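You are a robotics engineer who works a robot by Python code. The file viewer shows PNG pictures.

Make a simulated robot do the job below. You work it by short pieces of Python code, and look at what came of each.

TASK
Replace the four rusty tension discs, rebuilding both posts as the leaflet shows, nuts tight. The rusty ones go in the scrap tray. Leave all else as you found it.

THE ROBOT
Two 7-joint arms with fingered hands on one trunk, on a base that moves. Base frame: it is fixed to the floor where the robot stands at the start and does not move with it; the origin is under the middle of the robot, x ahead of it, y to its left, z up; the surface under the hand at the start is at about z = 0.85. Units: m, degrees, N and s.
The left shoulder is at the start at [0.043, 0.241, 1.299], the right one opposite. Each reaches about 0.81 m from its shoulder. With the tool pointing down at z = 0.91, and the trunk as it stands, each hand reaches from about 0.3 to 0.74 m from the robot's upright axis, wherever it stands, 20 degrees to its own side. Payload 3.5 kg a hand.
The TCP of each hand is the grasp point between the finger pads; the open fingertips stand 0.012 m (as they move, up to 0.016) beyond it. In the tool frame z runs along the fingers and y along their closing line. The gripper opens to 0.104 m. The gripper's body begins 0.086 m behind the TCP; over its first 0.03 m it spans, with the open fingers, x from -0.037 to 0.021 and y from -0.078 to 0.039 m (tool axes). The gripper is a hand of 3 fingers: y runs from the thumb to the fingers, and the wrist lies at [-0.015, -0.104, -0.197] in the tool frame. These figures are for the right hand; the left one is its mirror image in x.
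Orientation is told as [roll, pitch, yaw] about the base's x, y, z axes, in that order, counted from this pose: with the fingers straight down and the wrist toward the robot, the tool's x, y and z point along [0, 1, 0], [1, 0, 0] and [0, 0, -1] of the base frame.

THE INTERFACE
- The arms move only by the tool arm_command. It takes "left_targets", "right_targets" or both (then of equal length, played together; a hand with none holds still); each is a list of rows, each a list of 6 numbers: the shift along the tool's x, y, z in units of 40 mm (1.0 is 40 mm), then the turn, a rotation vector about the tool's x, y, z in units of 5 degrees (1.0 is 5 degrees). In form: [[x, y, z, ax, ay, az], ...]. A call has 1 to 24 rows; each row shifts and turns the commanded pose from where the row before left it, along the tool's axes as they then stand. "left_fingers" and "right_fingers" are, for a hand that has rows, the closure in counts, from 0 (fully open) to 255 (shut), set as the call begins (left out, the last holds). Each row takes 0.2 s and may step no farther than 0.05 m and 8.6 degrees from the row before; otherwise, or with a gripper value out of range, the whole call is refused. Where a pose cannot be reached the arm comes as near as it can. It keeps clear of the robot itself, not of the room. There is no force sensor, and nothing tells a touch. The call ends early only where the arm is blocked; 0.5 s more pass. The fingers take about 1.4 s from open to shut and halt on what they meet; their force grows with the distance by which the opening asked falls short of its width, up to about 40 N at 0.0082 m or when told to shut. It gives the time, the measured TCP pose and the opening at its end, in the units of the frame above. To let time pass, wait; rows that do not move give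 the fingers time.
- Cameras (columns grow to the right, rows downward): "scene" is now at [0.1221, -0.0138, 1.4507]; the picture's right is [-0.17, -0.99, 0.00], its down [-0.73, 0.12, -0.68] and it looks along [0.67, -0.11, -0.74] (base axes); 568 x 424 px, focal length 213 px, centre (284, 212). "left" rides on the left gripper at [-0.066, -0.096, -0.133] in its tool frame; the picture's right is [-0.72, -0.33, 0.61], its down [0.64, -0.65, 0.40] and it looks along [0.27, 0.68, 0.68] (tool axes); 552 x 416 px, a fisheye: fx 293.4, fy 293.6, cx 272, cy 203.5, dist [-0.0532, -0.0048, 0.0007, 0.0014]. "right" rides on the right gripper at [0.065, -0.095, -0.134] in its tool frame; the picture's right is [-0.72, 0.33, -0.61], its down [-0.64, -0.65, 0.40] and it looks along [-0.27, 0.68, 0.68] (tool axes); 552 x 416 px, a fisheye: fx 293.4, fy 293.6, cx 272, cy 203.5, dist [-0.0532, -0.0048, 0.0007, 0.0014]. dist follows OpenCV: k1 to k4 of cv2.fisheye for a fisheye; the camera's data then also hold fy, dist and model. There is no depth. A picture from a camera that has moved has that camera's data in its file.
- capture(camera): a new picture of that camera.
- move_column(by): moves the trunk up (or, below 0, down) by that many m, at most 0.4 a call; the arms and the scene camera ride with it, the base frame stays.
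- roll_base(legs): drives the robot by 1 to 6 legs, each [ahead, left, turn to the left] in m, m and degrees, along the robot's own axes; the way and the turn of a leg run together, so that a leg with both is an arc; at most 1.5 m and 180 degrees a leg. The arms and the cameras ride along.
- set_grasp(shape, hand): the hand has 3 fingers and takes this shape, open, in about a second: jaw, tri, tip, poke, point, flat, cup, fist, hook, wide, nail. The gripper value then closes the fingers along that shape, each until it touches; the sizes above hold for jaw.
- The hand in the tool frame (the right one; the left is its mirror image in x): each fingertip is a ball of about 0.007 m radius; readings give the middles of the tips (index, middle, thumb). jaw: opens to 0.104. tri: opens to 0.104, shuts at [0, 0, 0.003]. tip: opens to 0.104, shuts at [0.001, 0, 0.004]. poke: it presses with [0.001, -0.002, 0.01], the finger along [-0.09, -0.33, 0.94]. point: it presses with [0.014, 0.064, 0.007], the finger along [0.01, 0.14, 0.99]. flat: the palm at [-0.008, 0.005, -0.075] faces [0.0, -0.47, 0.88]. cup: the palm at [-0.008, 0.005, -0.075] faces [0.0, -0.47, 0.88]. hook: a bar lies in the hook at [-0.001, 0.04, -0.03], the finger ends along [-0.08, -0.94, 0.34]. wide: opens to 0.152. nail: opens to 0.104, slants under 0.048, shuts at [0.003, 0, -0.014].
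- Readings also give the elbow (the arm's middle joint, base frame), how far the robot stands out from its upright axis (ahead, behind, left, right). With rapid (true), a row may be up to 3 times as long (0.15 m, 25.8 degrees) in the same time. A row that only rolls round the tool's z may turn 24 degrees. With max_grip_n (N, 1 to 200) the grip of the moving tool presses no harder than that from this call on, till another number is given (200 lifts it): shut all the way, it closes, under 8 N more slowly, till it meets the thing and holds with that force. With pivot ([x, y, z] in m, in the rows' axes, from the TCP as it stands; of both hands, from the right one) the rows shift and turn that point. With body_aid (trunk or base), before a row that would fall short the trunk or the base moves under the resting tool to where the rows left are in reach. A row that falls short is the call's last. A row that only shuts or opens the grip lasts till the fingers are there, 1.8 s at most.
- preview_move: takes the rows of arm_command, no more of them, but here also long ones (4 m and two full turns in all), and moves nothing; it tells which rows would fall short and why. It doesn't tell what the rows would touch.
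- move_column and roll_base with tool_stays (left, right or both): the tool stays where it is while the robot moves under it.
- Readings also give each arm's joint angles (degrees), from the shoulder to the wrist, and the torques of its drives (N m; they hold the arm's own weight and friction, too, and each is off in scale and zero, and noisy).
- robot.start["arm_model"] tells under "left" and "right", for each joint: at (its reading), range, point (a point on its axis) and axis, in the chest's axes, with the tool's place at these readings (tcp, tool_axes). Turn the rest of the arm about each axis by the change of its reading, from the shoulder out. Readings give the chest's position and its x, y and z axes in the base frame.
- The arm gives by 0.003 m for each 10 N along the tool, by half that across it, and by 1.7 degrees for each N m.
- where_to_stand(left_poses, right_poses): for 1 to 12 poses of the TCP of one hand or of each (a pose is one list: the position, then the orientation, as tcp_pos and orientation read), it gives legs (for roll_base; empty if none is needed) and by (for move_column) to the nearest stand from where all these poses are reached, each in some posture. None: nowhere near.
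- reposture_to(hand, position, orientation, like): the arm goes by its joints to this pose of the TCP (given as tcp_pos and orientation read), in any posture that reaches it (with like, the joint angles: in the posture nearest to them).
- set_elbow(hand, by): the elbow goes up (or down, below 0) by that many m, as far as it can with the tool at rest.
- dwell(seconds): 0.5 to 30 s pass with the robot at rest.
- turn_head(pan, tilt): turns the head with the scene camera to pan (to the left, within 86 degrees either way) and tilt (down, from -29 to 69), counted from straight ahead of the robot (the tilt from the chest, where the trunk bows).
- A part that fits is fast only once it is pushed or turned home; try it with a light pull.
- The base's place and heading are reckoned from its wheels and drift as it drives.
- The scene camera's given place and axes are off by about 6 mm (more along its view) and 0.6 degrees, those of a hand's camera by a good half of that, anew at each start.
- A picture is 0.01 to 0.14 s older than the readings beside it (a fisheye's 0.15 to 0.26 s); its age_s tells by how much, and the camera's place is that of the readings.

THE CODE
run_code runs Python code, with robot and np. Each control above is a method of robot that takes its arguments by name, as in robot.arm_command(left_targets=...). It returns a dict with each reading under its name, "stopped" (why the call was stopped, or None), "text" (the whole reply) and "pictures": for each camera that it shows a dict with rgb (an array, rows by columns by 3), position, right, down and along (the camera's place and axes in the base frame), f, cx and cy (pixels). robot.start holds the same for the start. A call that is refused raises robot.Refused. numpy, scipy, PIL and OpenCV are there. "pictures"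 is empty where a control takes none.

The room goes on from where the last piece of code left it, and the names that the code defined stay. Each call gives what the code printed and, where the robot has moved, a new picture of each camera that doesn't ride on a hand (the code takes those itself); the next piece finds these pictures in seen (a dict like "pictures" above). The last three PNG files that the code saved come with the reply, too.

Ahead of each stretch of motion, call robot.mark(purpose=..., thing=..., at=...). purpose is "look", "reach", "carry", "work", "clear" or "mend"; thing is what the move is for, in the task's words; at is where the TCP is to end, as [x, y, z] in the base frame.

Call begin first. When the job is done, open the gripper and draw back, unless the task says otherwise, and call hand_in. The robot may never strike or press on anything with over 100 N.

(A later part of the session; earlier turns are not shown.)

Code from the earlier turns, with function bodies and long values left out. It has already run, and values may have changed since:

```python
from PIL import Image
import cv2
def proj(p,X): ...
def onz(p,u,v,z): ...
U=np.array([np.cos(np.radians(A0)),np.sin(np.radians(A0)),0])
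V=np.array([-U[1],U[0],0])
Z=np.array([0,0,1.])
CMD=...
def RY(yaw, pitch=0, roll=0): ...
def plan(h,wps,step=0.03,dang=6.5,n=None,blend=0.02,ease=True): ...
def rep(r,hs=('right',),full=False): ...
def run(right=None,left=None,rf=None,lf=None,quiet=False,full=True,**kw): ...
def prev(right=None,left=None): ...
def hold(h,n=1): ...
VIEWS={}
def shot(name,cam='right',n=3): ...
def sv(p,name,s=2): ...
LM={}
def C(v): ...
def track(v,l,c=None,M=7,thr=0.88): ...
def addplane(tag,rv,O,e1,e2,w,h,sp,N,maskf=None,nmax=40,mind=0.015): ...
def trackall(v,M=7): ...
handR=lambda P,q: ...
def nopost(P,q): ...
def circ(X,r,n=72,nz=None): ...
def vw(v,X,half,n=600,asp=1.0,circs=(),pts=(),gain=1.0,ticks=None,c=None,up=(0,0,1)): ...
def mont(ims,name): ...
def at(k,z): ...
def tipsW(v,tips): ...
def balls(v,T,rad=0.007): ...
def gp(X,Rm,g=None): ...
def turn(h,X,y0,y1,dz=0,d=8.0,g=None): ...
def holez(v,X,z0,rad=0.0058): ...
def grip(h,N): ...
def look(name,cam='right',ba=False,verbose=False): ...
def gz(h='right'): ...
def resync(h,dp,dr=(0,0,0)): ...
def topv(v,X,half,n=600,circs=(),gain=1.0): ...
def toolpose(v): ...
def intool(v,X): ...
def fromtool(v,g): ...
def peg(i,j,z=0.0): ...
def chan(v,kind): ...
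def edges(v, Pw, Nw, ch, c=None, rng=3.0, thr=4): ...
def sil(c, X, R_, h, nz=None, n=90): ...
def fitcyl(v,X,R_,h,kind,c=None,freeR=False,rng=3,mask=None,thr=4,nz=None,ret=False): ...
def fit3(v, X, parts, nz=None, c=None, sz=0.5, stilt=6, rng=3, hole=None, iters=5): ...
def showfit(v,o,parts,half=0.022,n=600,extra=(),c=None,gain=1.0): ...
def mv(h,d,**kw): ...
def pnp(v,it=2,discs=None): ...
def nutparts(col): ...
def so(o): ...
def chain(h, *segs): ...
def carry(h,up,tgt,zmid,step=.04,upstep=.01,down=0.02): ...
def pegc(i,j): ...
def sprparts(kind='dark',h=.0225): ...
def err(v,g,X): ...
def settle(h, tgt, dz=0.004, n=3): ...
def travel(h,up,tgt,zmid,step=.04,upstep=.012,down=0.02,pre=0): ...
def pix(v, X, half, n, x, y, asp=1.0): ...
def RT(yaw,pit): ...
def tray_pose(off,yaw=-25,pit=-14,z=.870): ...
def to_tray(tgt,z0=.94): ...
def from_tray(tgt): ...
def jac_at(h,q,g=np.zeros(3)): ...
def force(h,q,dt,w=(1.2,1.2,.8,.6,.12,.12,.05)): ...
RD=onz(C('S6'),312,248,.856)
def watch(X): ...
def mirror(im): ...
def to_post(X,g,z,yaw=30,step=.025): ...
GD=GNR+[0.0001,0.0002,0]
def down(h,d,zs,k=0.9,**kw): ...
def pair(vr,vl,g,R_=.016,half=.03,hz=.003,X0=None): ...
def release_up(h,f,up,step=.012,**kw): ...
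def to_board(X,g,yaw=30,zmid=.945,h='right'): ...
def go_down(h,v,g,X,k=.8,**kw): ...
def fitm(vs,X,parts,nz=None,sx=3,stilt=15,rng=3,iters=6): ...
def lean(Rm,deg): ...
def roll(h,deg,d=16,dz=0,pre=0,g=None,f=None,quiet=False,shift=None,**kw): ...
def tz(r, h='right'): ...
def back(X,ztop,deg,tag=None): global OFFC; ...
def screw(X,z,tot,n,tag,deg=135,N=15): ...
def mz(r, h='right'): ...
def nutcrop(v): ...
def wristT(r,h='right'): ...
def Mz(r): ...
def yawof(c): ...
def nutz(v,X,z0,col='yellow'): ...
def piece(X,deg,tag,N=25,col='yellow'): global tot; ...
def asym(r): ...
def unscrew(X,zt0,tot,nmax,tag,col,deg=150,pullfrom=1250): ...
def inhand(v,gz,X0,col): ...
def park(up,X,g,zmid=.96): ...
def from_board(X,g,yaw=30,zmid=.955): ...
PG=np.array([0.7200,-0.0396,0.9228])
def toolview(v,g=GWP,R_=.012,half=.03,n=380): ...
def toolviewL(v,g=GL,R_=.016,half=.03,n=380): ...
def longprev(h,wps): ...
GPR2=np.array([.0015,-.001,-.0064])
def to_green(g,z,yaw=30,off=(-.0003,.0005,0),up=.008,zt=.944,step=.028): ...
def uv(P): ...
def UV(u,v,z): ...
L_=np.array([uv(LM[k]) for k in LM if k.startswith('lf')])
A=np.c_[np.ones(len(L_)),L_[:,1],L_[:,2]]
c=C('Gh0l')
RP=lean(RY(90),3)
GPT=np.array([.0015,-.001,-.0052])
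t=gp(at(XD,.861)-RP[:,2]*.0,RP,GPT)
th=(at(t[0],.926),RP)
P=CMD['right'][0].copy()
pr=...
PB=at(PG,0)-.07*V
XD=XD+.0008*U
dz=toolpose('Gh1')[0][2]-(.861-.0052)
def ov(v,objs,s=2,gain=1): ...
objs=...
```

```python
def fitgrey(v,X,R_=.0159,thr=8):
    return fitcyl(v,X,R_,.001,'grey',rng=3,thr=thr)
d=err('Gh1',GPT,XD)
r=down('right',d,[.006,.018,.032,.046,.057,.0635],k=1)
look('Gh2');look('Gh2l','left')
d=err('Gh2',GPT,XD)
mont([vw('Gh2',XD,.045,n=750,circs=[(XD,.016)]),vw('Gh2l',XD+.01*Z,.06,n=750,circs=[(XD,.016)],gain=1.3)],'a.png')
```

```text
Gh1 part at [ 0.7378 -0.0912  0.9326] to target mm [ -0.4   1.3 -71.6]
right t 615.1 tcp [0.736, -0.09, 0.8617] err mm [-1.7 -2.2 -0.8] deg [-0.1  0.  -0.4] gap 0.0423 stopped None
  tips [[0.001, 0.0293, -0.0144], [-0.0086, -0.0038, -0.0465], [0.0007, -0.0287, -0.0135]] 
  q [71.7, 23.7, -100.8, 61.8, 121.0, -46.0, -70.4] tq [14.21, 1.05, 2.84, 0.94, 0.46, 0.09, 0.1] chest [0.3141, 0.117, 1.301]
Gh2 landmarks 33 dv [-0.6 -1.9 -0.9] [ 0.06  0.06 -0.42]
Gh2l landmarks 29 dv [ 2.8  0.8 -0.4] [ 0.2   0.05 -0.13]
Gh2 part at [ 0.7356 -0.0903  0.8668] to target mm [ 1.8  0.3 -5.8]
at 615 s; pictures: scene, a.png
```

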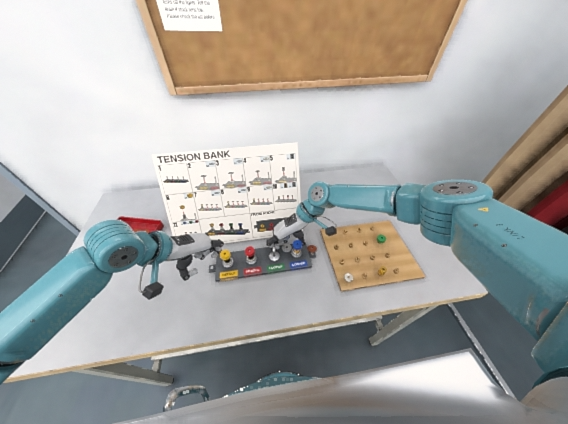

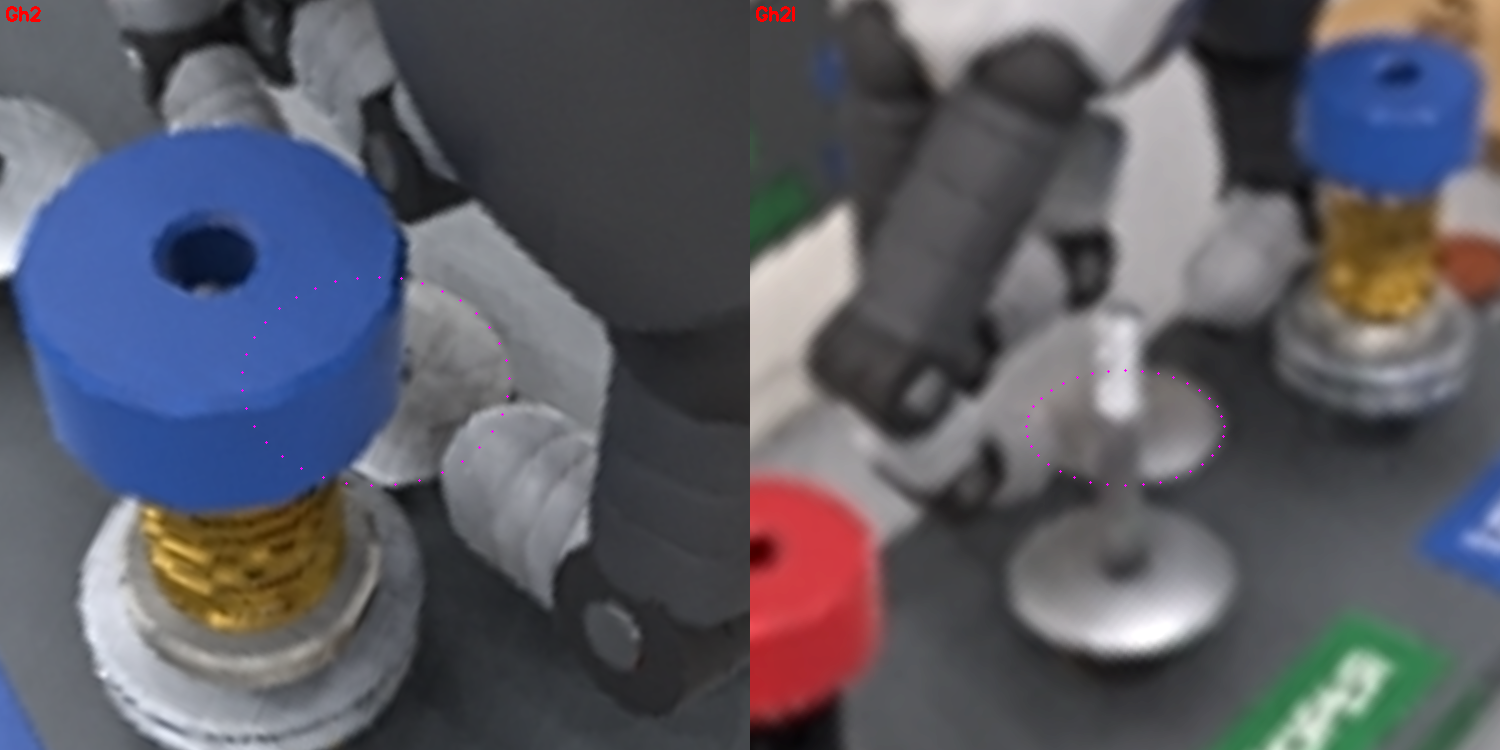

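```python
SS=UV(-110,90,0);RS0=RY(15);TH=62;RS=lean(RS0,TH);x0=RS0[:,0];y0=RS0[:,1]
GB=np.array([-.0025,-.0015,-.0125]);RB=lean(RS0,-25)
B0=SS+.025*RS[:,0]+.0105*RS[:,2];print(uv(B0))
tB=gp(B0-np.array([.0025,.001,.001]),RB,GB)
pl=chain('left',lambda:plan('left',[(UV(-95,165,95),RY(-25)),(tB[0]+.035*Z+.015*x0,RB),(tB[0]+.005*Z,None)],step=.025,blend=.03),lambda:settle('left',tB,.005))
P,Rm=CMD['right'];P=P.copy();dd=np.array([.0017,.0003,0])
pr=[(P+dd*a-z*Z,Rm) for a,z in ((.6,.001),(1,.003),(1,.005),(1,.0065),(1,.007))]
print(len(pl));prev(left=pl)
robot.mark(purpose='mend',thing='dropped new tension disc',at=[float(x) for x in pr[-1][0]])
r=run(right=hold('right',len(pl)-5)+pr,left=pl,lf=244,max_grip_n=20)
look('Gh3');look('Gh3l','left')
d=err('Gh3',GPT,XD);err('Gh3l',GB,B0)
mont([vw('Gh3',XD,.045,n=750,circs=[(XD,.016)]),vw('Gh3l',B0,.06,n=750,circs=[(SS+.016*RS[:,0],.016,RS[:,2])],pts=[SS],gain=1.3)],'a.png');sv(VIEWS['Gh3l'],'b.png')
```

```text
[-115.4  110.3   17.1]
18
every row is in reach
left fingertips at the last pose, as now bent (base frame): [[0.667, 0.099, 0.865], [0.636, 0.123, 0.891], [0.609, 0.101, 0.866]]
right t 619.1 tcp [0.7383, -0.0894, 0.8566] err mm [-1.1 -1.9  1.1] deg [-0.1  0.  -0.4] gap 0.0423 stopped None
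  tips [[0.001, 0.0293, -0.0144], [-0.0086, -0.0038, -0.0465], [0.0007, -0.0287, -0.0135]] 
  q [70.8, 22.6, -100.2, 59.5, 121.2, -46.4, -71.7] tq [13.47, 0.24, 3.32, 0.29, 0.54, -0.06, 0.03] chest [0.3141, 0.117, 1.301]
left t 619.1 tcp [0.6403, 0.0953, 0.8525] err mm [1.9 1.1 0.2] deg [ 0.1 -0.2 -0.2] gap 0.0046 stopped None
  tips [[-0.0037, 0.0096, -0.0148], [0.01, -0.0041, -0.047], [-0.0032, -0.0104, -0.0151]] 
  q [-9.7, 15.9, -35.3, 119.4, -14.4, -59.6, 65.5] tq [1.68, 0.08, 0.73, 5.26, -0.38, 0.6, 0.03] chest [0.3141, 0.117, 1.301]
Gh3 landmarks 35 dv [ 0.1 -1.8  1.5] [ 0.03  0.02 -0.42]
Gh3l landmarks 30 dv [2.2 2.7 0. ] [ 0.14 -0.05 -0.29]
Gh3 part at [ 0.738  -0.0899  0.8623] to target mm [-0.6 -0.  -1.3]
Gh3l part at [0.6391 0.0999 0.8647] to target mm [ 0.3 -1.7  0.9]
at 619 s; pictures: scene, a.png, b.png
```

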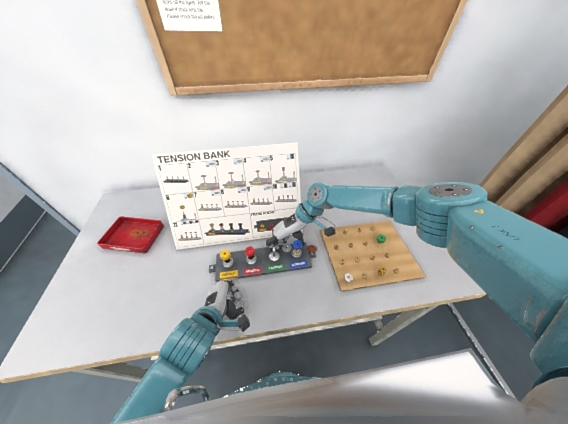

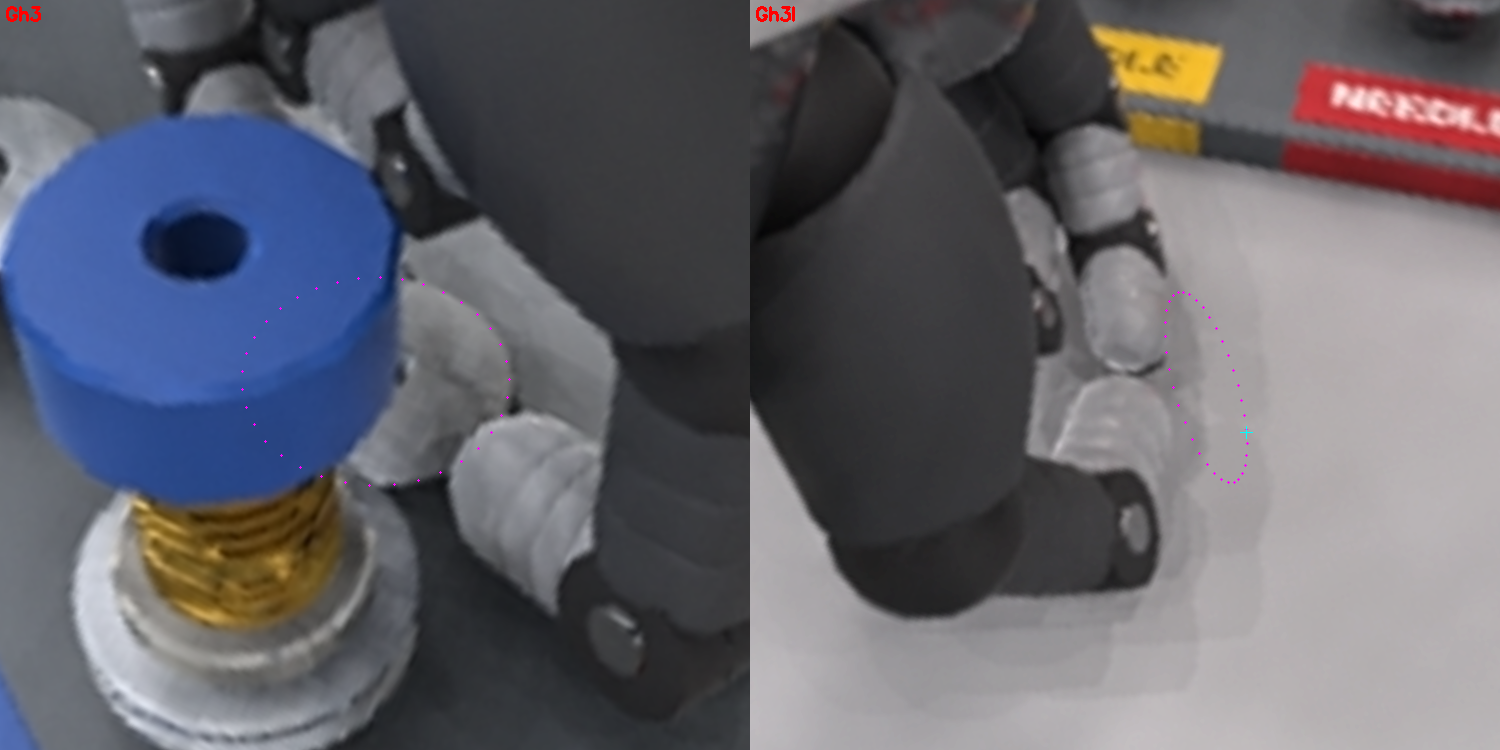

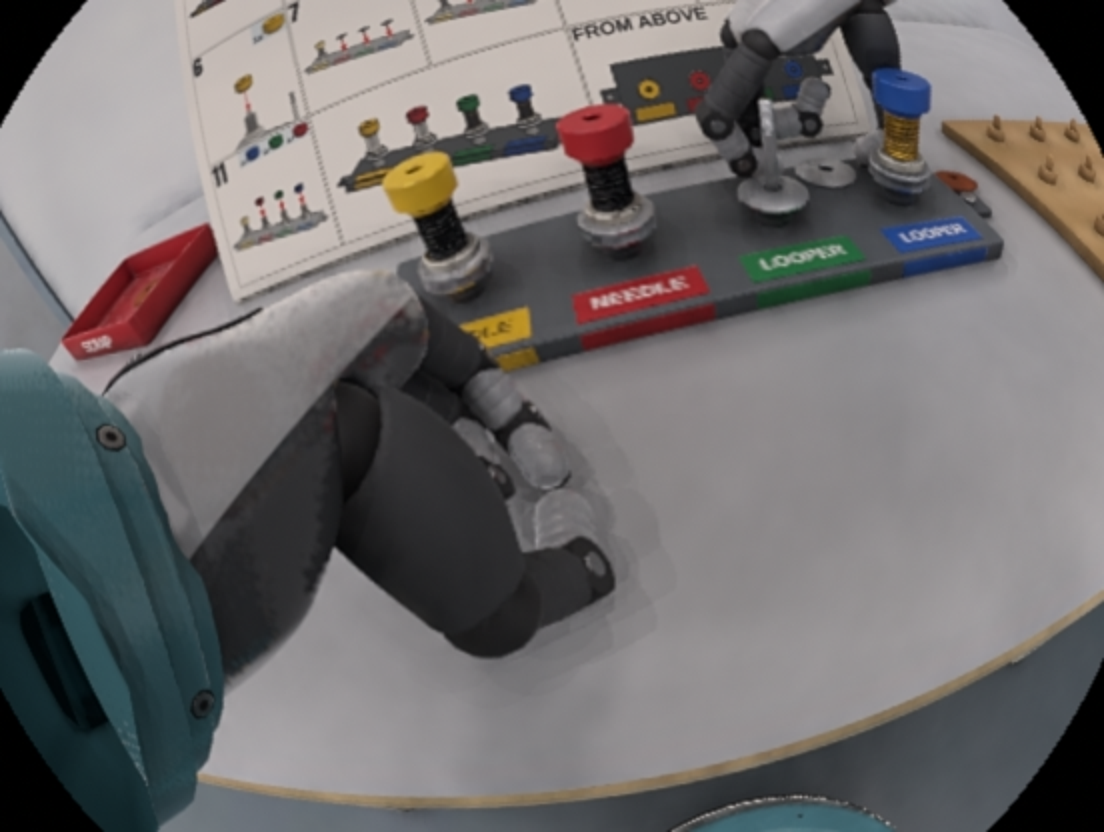

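```python
P,Rm=CMD['right'];P=P.copy();dd=np.array([-.0004,0,0])
r=run(right=[(P+dd-.0015*Z,Rm),(P+dd-.0026*Z,Rm)])
look('Gh4');look('Gh4l','left')
d=err('Gh4',GPT,XD)
mont([vw('Gh4',XD,.045,n=750,circs=[(XD,.016)]),vw('Gh4l',XD,.05,n=750,circs=[(XD,.016)],gain=1.3)],'a.png')
```

```text
right t 619.6 tcp [0.7383, -0.0896, 0.856] err mm [-0.7 -2.1  3.1] deg [ 0.1 -0.1 -0.4] gap 0.0423 stopped None
  tips [[0.001, 0.0293, -0.0144], [-0.0086, -0.0038, -0.0465], [0.0016, -0.0287, -0.0161]] 
  q [70.6, 22.4, -100.0, 59.1, 121.3, -46.5, -72.0] tq [12.17, 0.27, 2.54, 0.29, 0.35, -0.04, 0.0] chest [0.3138, 0.1171, 1.301]
Gh4 landmarks 33 dv [ 0.6 -1.7  2.3] [ 0.03 -0.04 -0.42]
Gh4l landmarks 30 dv [ 2.1  2.7 -0.1] [ 0.14 -0.06 -0.31]
Gh4 part at [ 0.7381 -0.0898  0.8605] to target mm [-0.7 -0.1  0.5]
at 620 s; pictures: scene, a.png
```

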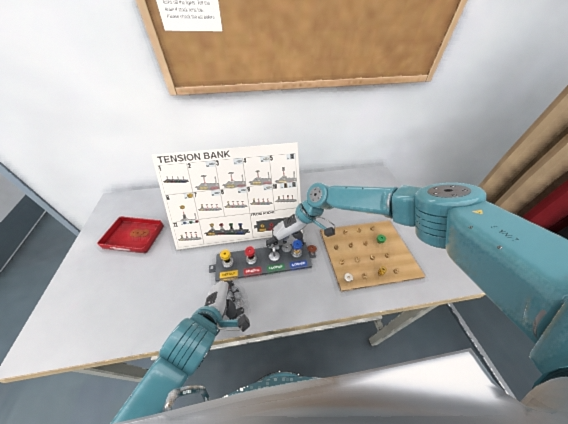

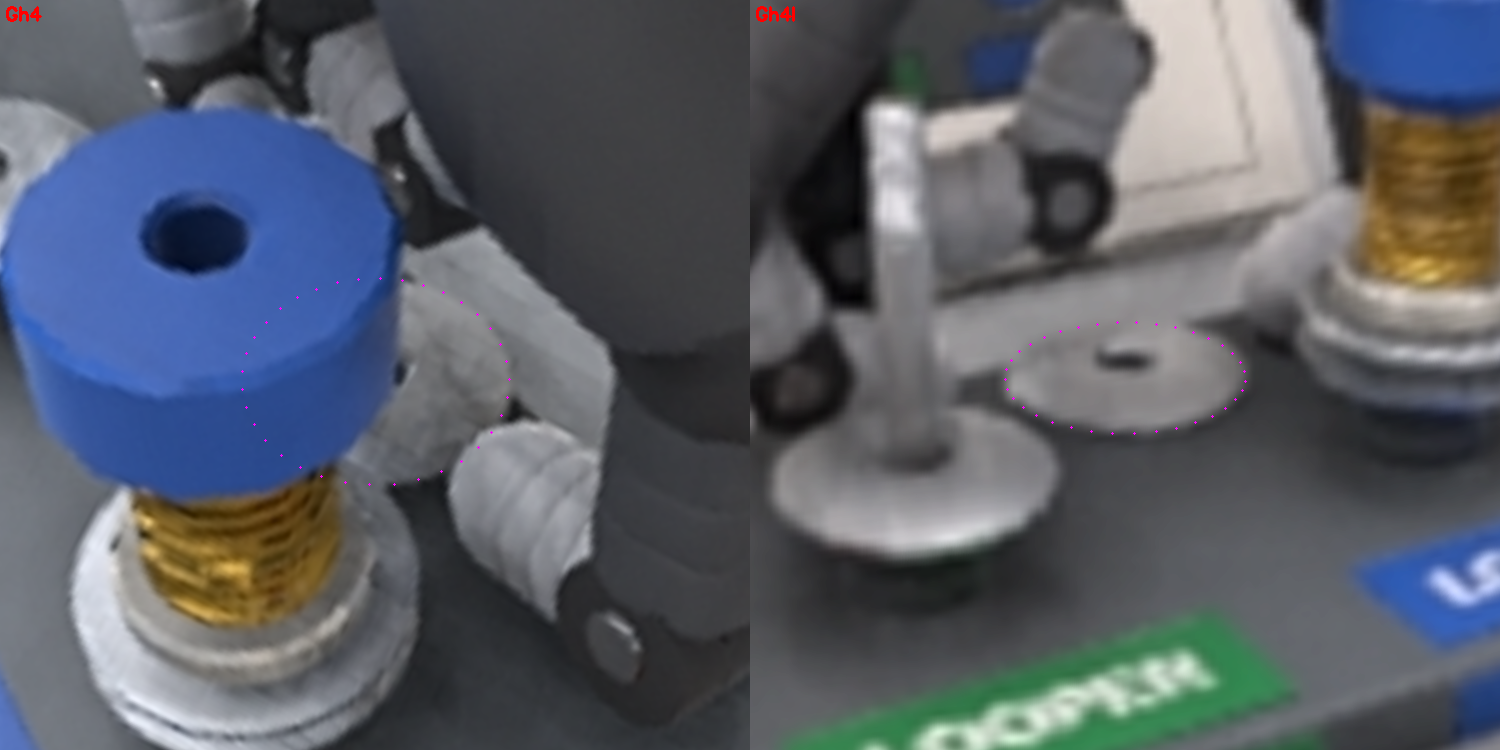

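```python
r=grip('right',4);rep(r,['right'],True)
shot('Gh5l','left',5);pnp('Gh5l')
P,Rm=CMD['right'];P=P.copy()
r=run(right=[(P+.001*Z,Rm),(P+.002*Z,Rm),(P+.003*Z,Rm),(P+.005*Z,Rm),(P+.009*Z,Rm),(P+.012*Z,Rm)],max_grip_n=4)
look('Gh6');look('Gh6l','left')
X=fromtool('Gh6',GD)
mont([vw('Gh5l',XD,.035,n=750,circs=[(XD,.016)],gain=1.3),vw('Gh6l',X,.035,n=750,circs=[(X,.016)],gain=1.3)],'a.png')
mont([toolview(v,GD,.016,n=500) for v in ['Gf2','Gg3','Gh6']],'b.png')
```

```text
right t 620.3 tcp [0.7371, -0.0886, 0.8545] err mm [-1.9 -1.1  1.6] deg [-0.  -0.  -0.4] gap 0.0321 stopped None
  tips [[0.0017, 0.0213, -0.0135], [-0.0086, -0.0038, -0.0465], [0.0018, -0.0241, -0.0141]] 
  q [70.5, 22.4, -100.0, 59.0, 121.2, -46.5, -72.0] tq [12.63, 0.8, 2.28, 0.93, 0.33, -0.12, 0.09] chest [0.3139, 0.1171, 1.301]
right t 621.8 tcp [0.7379, -0.0878, 0.8665] err mm [-1.1 -0.3  1.6] deg [-0.2 -0.2 -0.4] gap 0.0263 stopped None
  tips [[0.0032, 0.0145, -0.0135], [-0.0094, -0.004, -0.0532], [0.0005, -0.027, -0.015]] 
  q [71.9, 23.7, -100.3, 62.1, 120.3, -46.4, -69.7] tq [14.05, 0.75, 3.59, 0.69, 0.56, -0.11, 0.05] chest [0.3141, 0.1171, 1.301]
Gh6 landmarks 32 dv [-0.5 -1.6 -0.8] [-0.01 -0.06 -0.47]
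Gh6l landmarks 30 dv [2.1 2.6 0.1] [ 0.13 -0.06 -0.32]
at 622 s; pictures: scene, a.png, b.png
```

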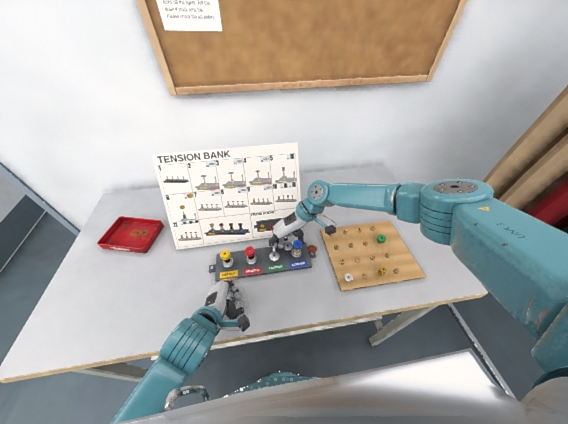

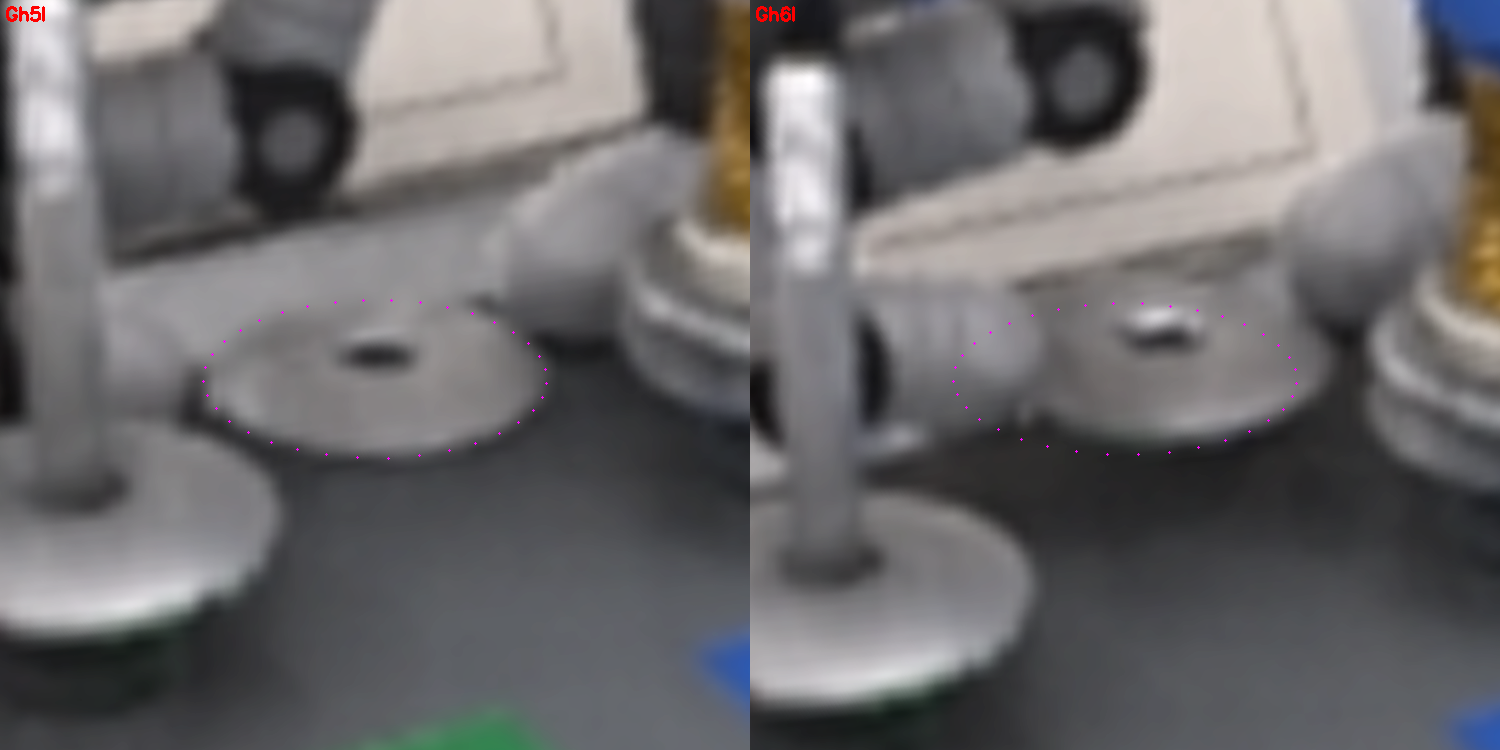

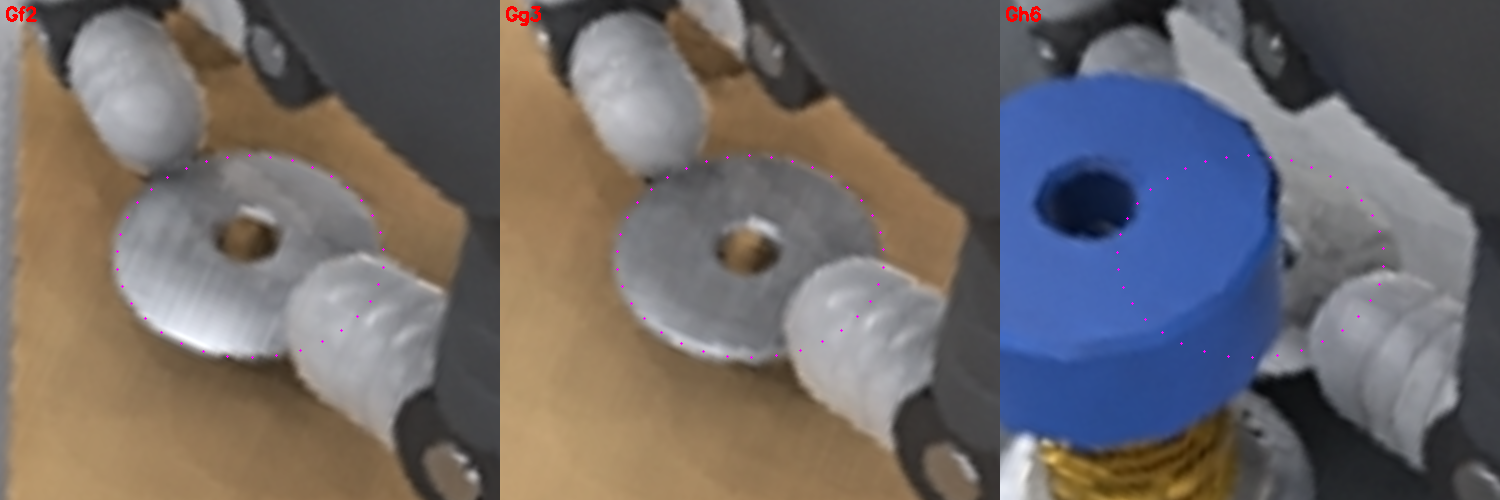

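```python
GF=np.array([.0013,-.0045,-.0048])
HS=np.array([[.002,.0145,-.013,.0085],[0,.037,-.018,.009],[0,.052,-.035,.011],[0,.052,-.07,.013],[-.009,-.004,-.053,.008],[-.015,.01,-.033,.008],[-.018,.04,-.04,.01],[0,-.027,-.015,.0085],[0,-.05,-.02,.009],[0,-.06,-.055,.012],[0,-.04,-.08,.022],[-.01,-.02,-.11,.035],[-.012,-.06,-.155,.04],[-.015,-.104,-.197,.05],[.065,-.095,-.134,.028]])
def spheres(P,Rm,h='right'):
    S=HS.copy()
    if h=='left': S[:,0]*=-1
    return P+S[:,:3]@Rm.T,S[:,3]
def clear(P,Rm,h='right',other=None):
    X,r_=spheres(P,Rm,h);q=np.array([uv(x) for x in X]);r_=r_*1e3;out=[]
    for v,top,R_ in ((140,74.5,14),(70,74.5,14),(0,68.5,3),(-70,74.5,14),(140,35,16),(70,35,16),(0,27,16),(-70,35,16)):
        dh=np.maximum(np.hypot(q[:,0],q[:,1]-v)-R_,0);dv_=np.maximum(q[:,2]-top,0);out.append((np.hypot(dh,dv_)-r_).min())
    dp=np.sqrt(np.maximum(abs(q[:,0])-42,0)**2+np.maximum(abs(q[:,1]-35)-145,0)**2+np.maximum(q[:,2]-11.5,0)**2)-r_
    o=[round(min(out)),round(dp.min()),round((q[:,2]-r_).min())]
    if other is not None:
        Y,r2=spheres(*other,'left' if h=='right' else 'right');D=np.linalg.norm(X[:,None]-Y[None],axis=2)*1e3-r_[:,None]-r2[None]*1e3;o.append(round(D.min()));o.append(np.unravel_index(D.argmin(),D.shape))
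    return o
B1=fromtool('Gh6l',GB);S1=at(B1-.025*RS[:,0]-.0105*RS[:,2],.8485);print(uv(B1),uv(S1))
CF=S1+.016*RS[:,0]-.001*RS[:,2]+.0008*Z
tF=gp(CF,RS,GF);tH=(tF[0]-.010*x0+.005*Z,RS)
P=CMD['right'][0].copy()
pr=plan('right',[(at(P,.934),RP),(UV(-58,-12,88),lean(RY(62),10)),(UV(-108,45,55),lean(RY(30),42)),(tH[0]-.008*x0+.006*Z,RS),tH],step=.025,dang=7.5,blend=.012)
print(len(pr))
for p_ in pr: print(uv(p_[0]),clear(*p_,other=CMD['left']))
prev(right=pr)
```

```text
[-116.2  111.7   16.2] [-110.8   91.4    0. ]
19
[ 31.4 -40.8  24.7] [8, 18, 29, 139, (np.int64(2), np.int64(2))]
[ 31.4 -40.8  43.5] [10, 37, 48, 143, (np.int64(2), np.int64(2))]
[ 31.4 -40.8  67.1] [11, 60, 72, 151, (np.int64(2), np.int64(2))]
[ 25.7 -38.9  84.7] [19, 78, 89, 153, (np.int64(2), np.int64(3))]
[  4.6 -32.2  86.2] [18, 80, 91, 142, (np.int64(2), np.int64(3))]
[-17.4 -25.1  86.9] [23, 80, 92, 130, (np.int64(2), np.int64(3))]
[-39.3 -18.   87.5] [35, 81, 92, 120, (np.int64(2), np.int64(3))]
[-56.3 -11.3  86.9] [43, 80, 92, 113, (np.int64(2), np.int64(3))]
[-67.   -1.7  82. ] [42, 77, 87, 106, (np.int64(2), np.int64(3))]
[-74.9   7.3  76.8] [38, 73, 81, 100, (np.int64(2), np.int64(3))]
[-82.8  16.3  71.6] [33, 69, 76, 92, (np.int64(1), np.int64(2))]
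[-90.7  25.2  66.4] [30, 64, 70, 84, (np.int64(1), np.int64(2))]
[-98.5  34.2  61.2] [29, 59, 64, 76, (np.int64(1), np.int64(2))]
[-105.4   43.7   55.4] [28, 53, 58, 68, (np.int64(1), np.int64(2))]
[-107.2   54.1   47.7] [27, 42, 49, 57, (np.int64(0), np.int64(0))]
[-106.2   65.5   38.7] [24, 29, 39, 44, (np.int64(0), np.int64(0))]
[-105.2   76.8   29.6] [22, 17, 26, 32, (np.int64(0), np.int64(0))]
[-105.1   87.    21.5] [20, 8, 14, 21, (np.int64(0), np.int64(0))]
[-106.5   92.8   17. ] [20, 7, 10, 14, (np.int64(0), np.int64(0))]
every row is in reach
right fingertips at the last pose, as now bent (base frame): [[0.657, 0.066, 0.876], [0.637, 0.027, 0.883], [0.615, 0.065, 0.874]]
at 622 s; pictures: scene
```

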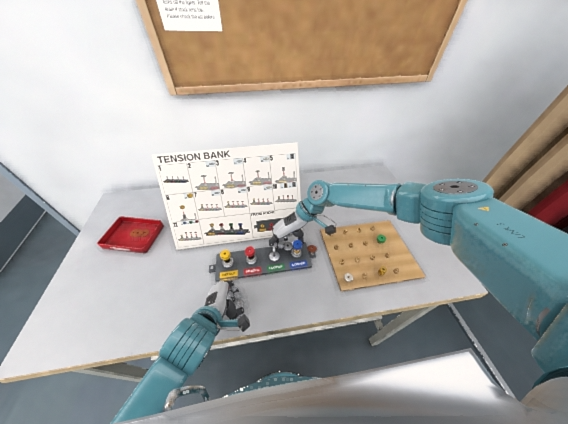

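```python
robot.mark(purpose='mend',thing='dropped new tension disc (turn it over)',at=[float(x) for x in tF[0]])
r=run(right=pr,max_grip_n=4)
look('Gi1');look('Gi1l','left')
X=fromtool('Gi1',GF);print(uv(X),uv(fromtool('Gi1l',GB)))
mont([vw('Gi1',X,.05,n=750,circs=[(X,.016,RS[:,2])]),vw('Gi1l',X,.06,n=750,circs=[(X,.016,RS[:,2])],gain=1.3)],'a.png');sv(VIEWS['Gi1l'],'b.png')
```

```text
right t 626.1 tcp [0.6442, 0.078, 0.8662] err mm [ 1.  -1.   0.7] deg [ 0.1  0.1 -0.4] gap 0.0259 stopped None
  tips [[0.0029, 0.0149, -0.0124], [-0.0095, -0.0032, -0.0544], [0.0016, -0.0261, -0.0153]] 
  q [29.6, 31.0, -76.5, 91.6, 37.6, -3.1, 69.2] tq [6.97, 0.91, 2.23, 4.98, 0.04, 0.64, 0.0] chest [0.3147, 0.118, 1.3033]
Gi1 landmarks 25 dv [ 2.4 -1.5 -0.3] [-0.06 -0.   -0.24]
Gi1l landmarks 21 dv [ 2.3  2.8 -0.1] [ 0.14 -0.08 -0.36]
[-107.2   87.4   20.1] [-116.1  112.    16.1]
at 626 s; pictures: scene, a.png, b.png
```

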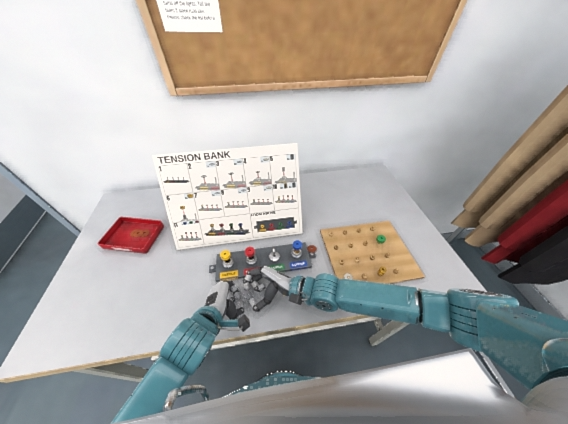

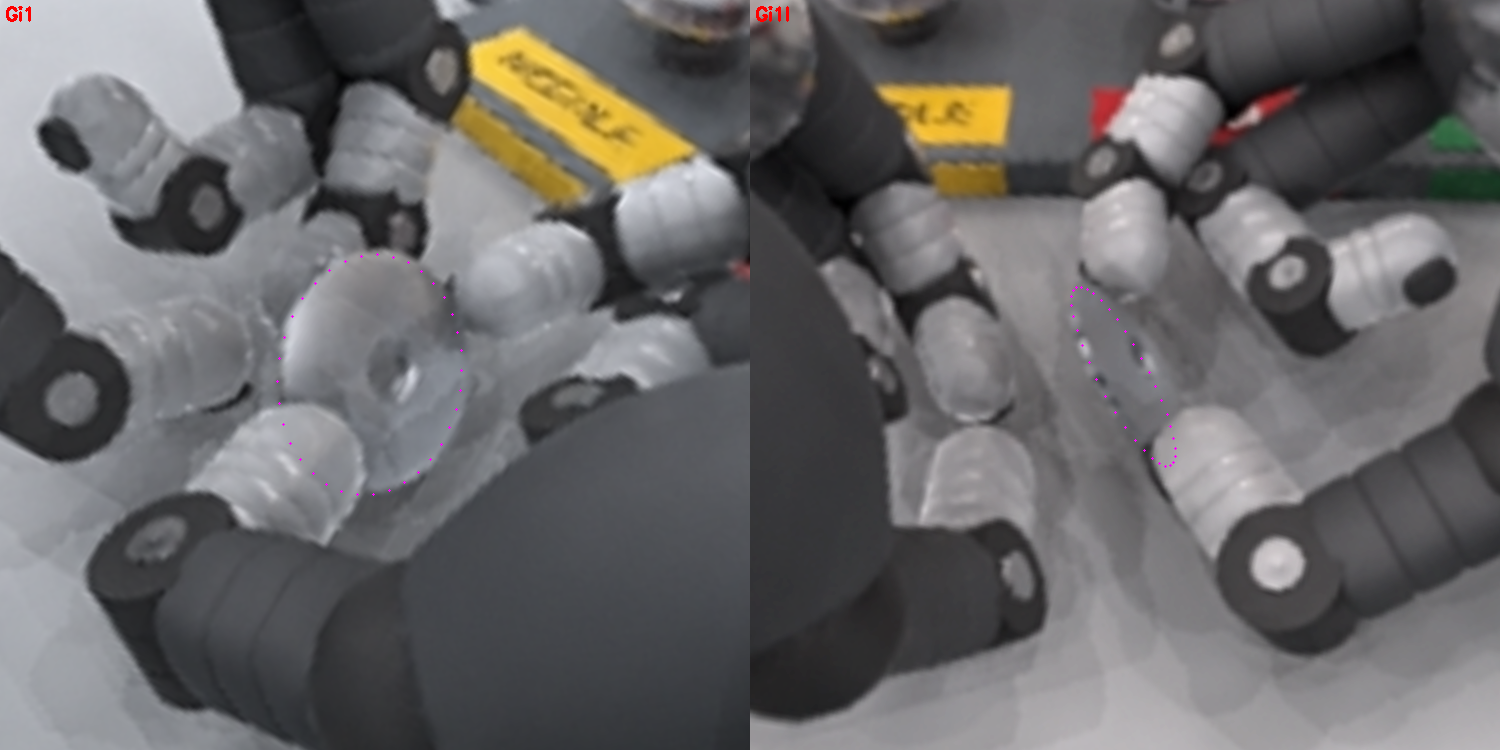

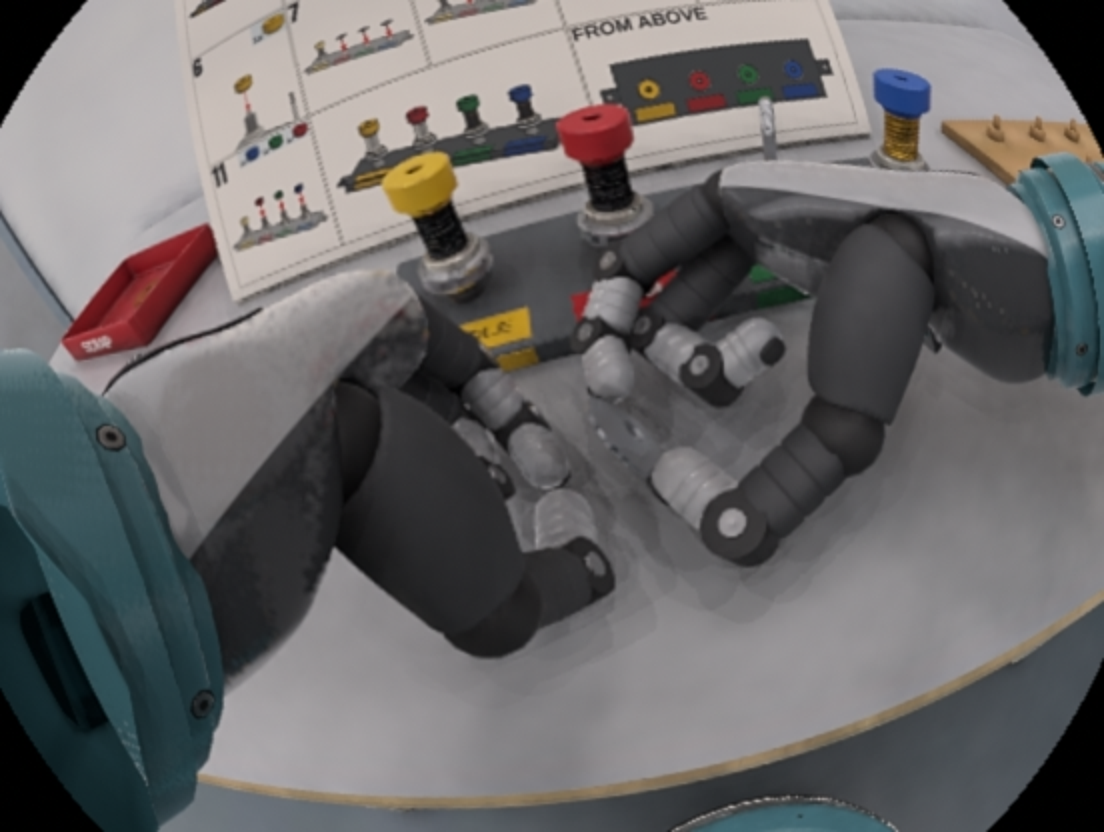

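```python
Bi=fromtool('Gi1l',GB+np.array([-.0005,.0107,0]));Bt=fromtool('Gi1l',GB+np.array([0,-.0088,0]))
print(uv(Bi),uv(Bt),uv(CF))
mont([vw(v,X,.05,n=750,circs=[(CF,.016,RS[:,2])]+balls(v,[Bi,Bt],.0078),pts=[S1],gain=g_) for v,g_ in (('Gi1',1),('Gi1l',1.3))],'a.png')
```

```text
[-105.7  114.3   16.3] [-124.6  109.8   16.1] [-112.5   97.8   15.4]
at 626 s; pictures: a.png
```

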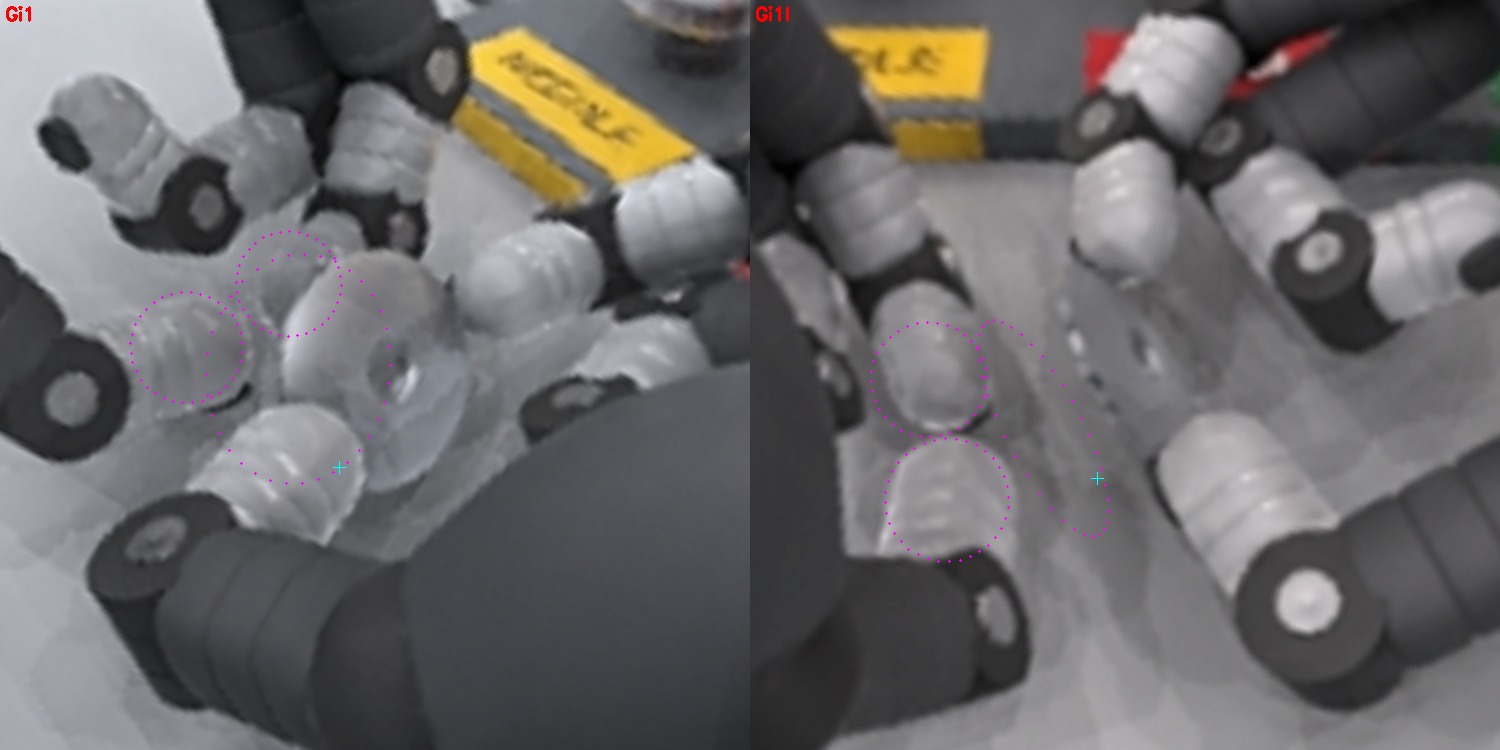

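```python
CF2=CF+.001*x0;d=CF2-fromtool('Gi1',GF);print(d)
P,Rm=CMD['right'];P=P.copy()
pr=[(P+d*np.array([a,a,b]),Rm) for a,b in ((.35,.2),(.75,.55),(.95,.85),(1,1))]
r=run(right=pr,max_grip_n=4)
look('Gi2');look('Gi2l','left')
X=fromtool('Gi2',GF);print(uv(X),uv(CF2))
mont([vw(v,X,.04,n=750,circs=[(X,.016,RS[:,2])],pts=[S1],gain=g_) for v,g_ in (('Gi2',1),('Gi2l',1.3))],'a.png')
```

```text
[-0.0022  0.0125 -0.0047]
right t 626.9 tcp [0.641, 0.089, 0.8623] err mm [-0.  -2.5  1.5] deg [-0.1  0.2 -0.4] gap 0.0259 stopped None
  tips [[0.0029, 0.0149, -0.0124], [-0.0095, -0.0032, -0.0544], [0.0016, -0.0261, -0.0153]] 
  q [27.6, 29.3, -75.0, 91.0, 36.4, -4.0, 68.2] tq [6.91, 0.47, 2.11, 4.94, 0.02, 0.68, -0.01] chest [0.3148, 0.118, 1.3033]
Gi2 landmarks 22 dv [ 1.6 -4.2 -0.6] [-0.13  0.01 -0.47]
Gi2l landmarks 21 dv [ 2.2  2.9 -0.2] [ 0.12 -0.11 -0.37]
[-112.8   95.9   15.1] [-112.8   98.8   15.4]
at 627 s; pictures: scene, a.png
```

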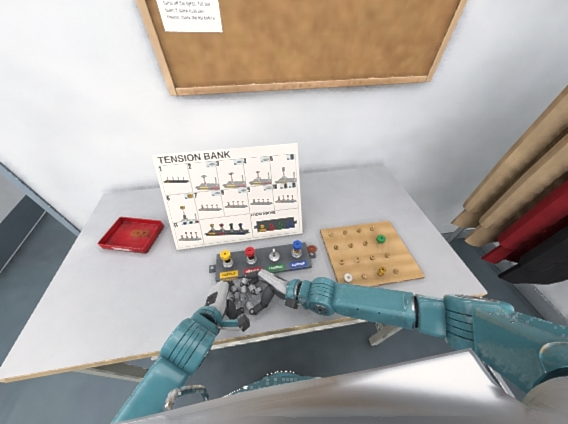

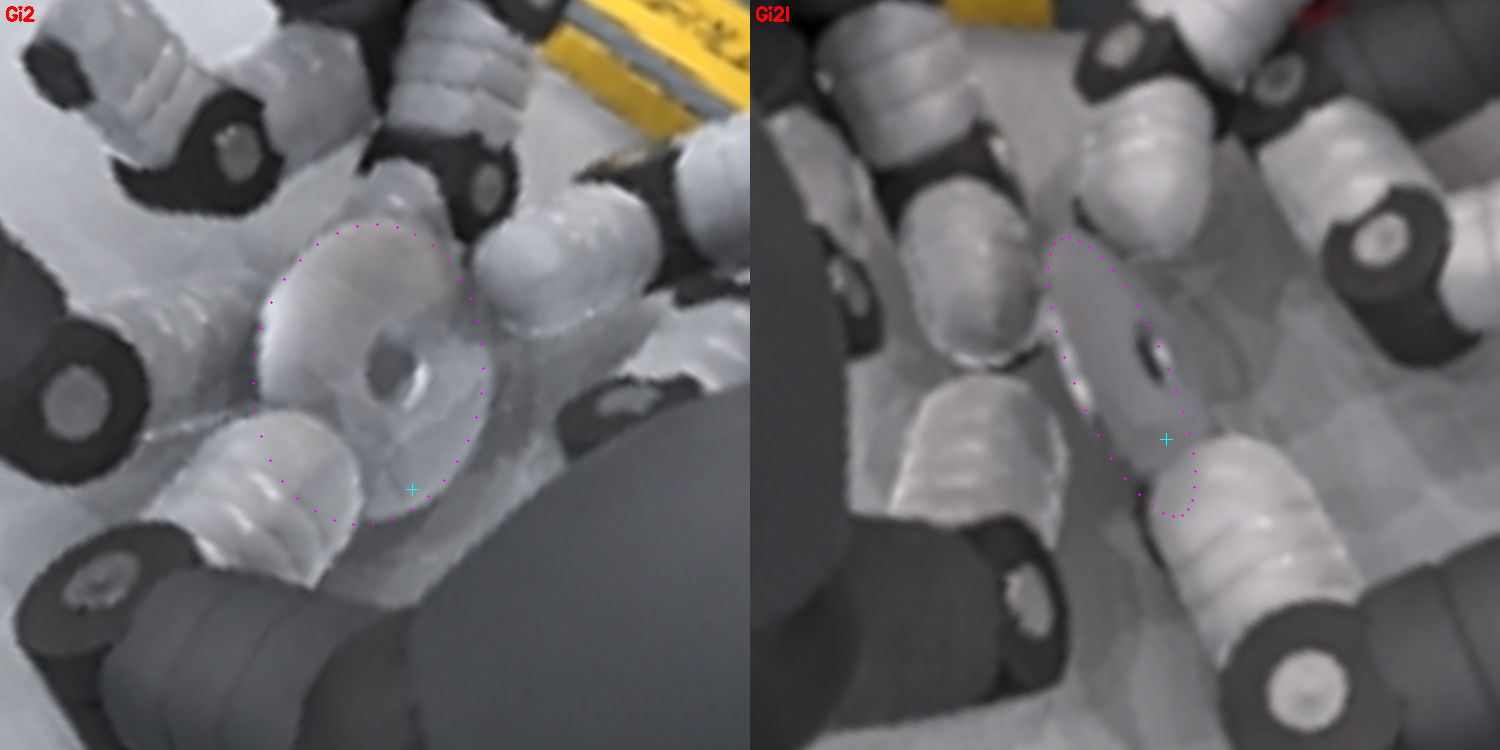

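```python
P,Rm=CMD['right'];P=P.copy();d=.0028*x0-.0002*Z
r=run(right=[(P+.7*d,Rm),(P+d,Rm)],max_grip_n=4,quiet=True)
look('Gi3');X=fromtool('Gi3',GF);print(uv(X))
P=CMD['right'][0].copy()
r=run(right=hold('right',3)+plan('right',[(P-.04*RS[:,2]+.003*Z,None)],step=.014),rf=145,max_grip_n=20)
look('Gi4');look('Gi4l','left')
mont([vw(v,X,.04,n=750,circs=[(X,.016,RS[:,2])],pts=[S1],gain=g_) for v,g_ in (('Gi4',1),('Gi4l',1.3))],'a.png')
```

```text
Gi3 landmarks 23 dv [ 1.2 -3.2 -0.8] [-0.12 -0.02 -0.5 ]
[-114.2   99.5   14.7]
right t 630.5 tcp [0.6386, 0.0594, 0.8837] err mm [-1.8  0.4  1.3] deg [-0.1  0.2 -0.4] gap 0.0446 stopped None
  tips [[0.0009, 0.0299, -0.0133], [-0.0094, -0.0046, -0.0469], [0.0009, -0.0295, -0.0153]] 
  q [30.4, 35.5, -76.2, 96.6, 39.0, -4.2, 69.5] tq [6.77, 2.13, 2.44, 4.27, 0.01, 0.7, 0.01] chest [0.3148, 0.118, 1.3033]
Gi4 landmarks 30 dv [ 0.7 -0.3 -1.8] [-0.12  0.07 -0.5 ]
Gi4l landmarks 24 dv [2.1 2.7 0.1] [ 0.13 -0.06 -0.34]
at 631 s; pictures: scene, a.png
```

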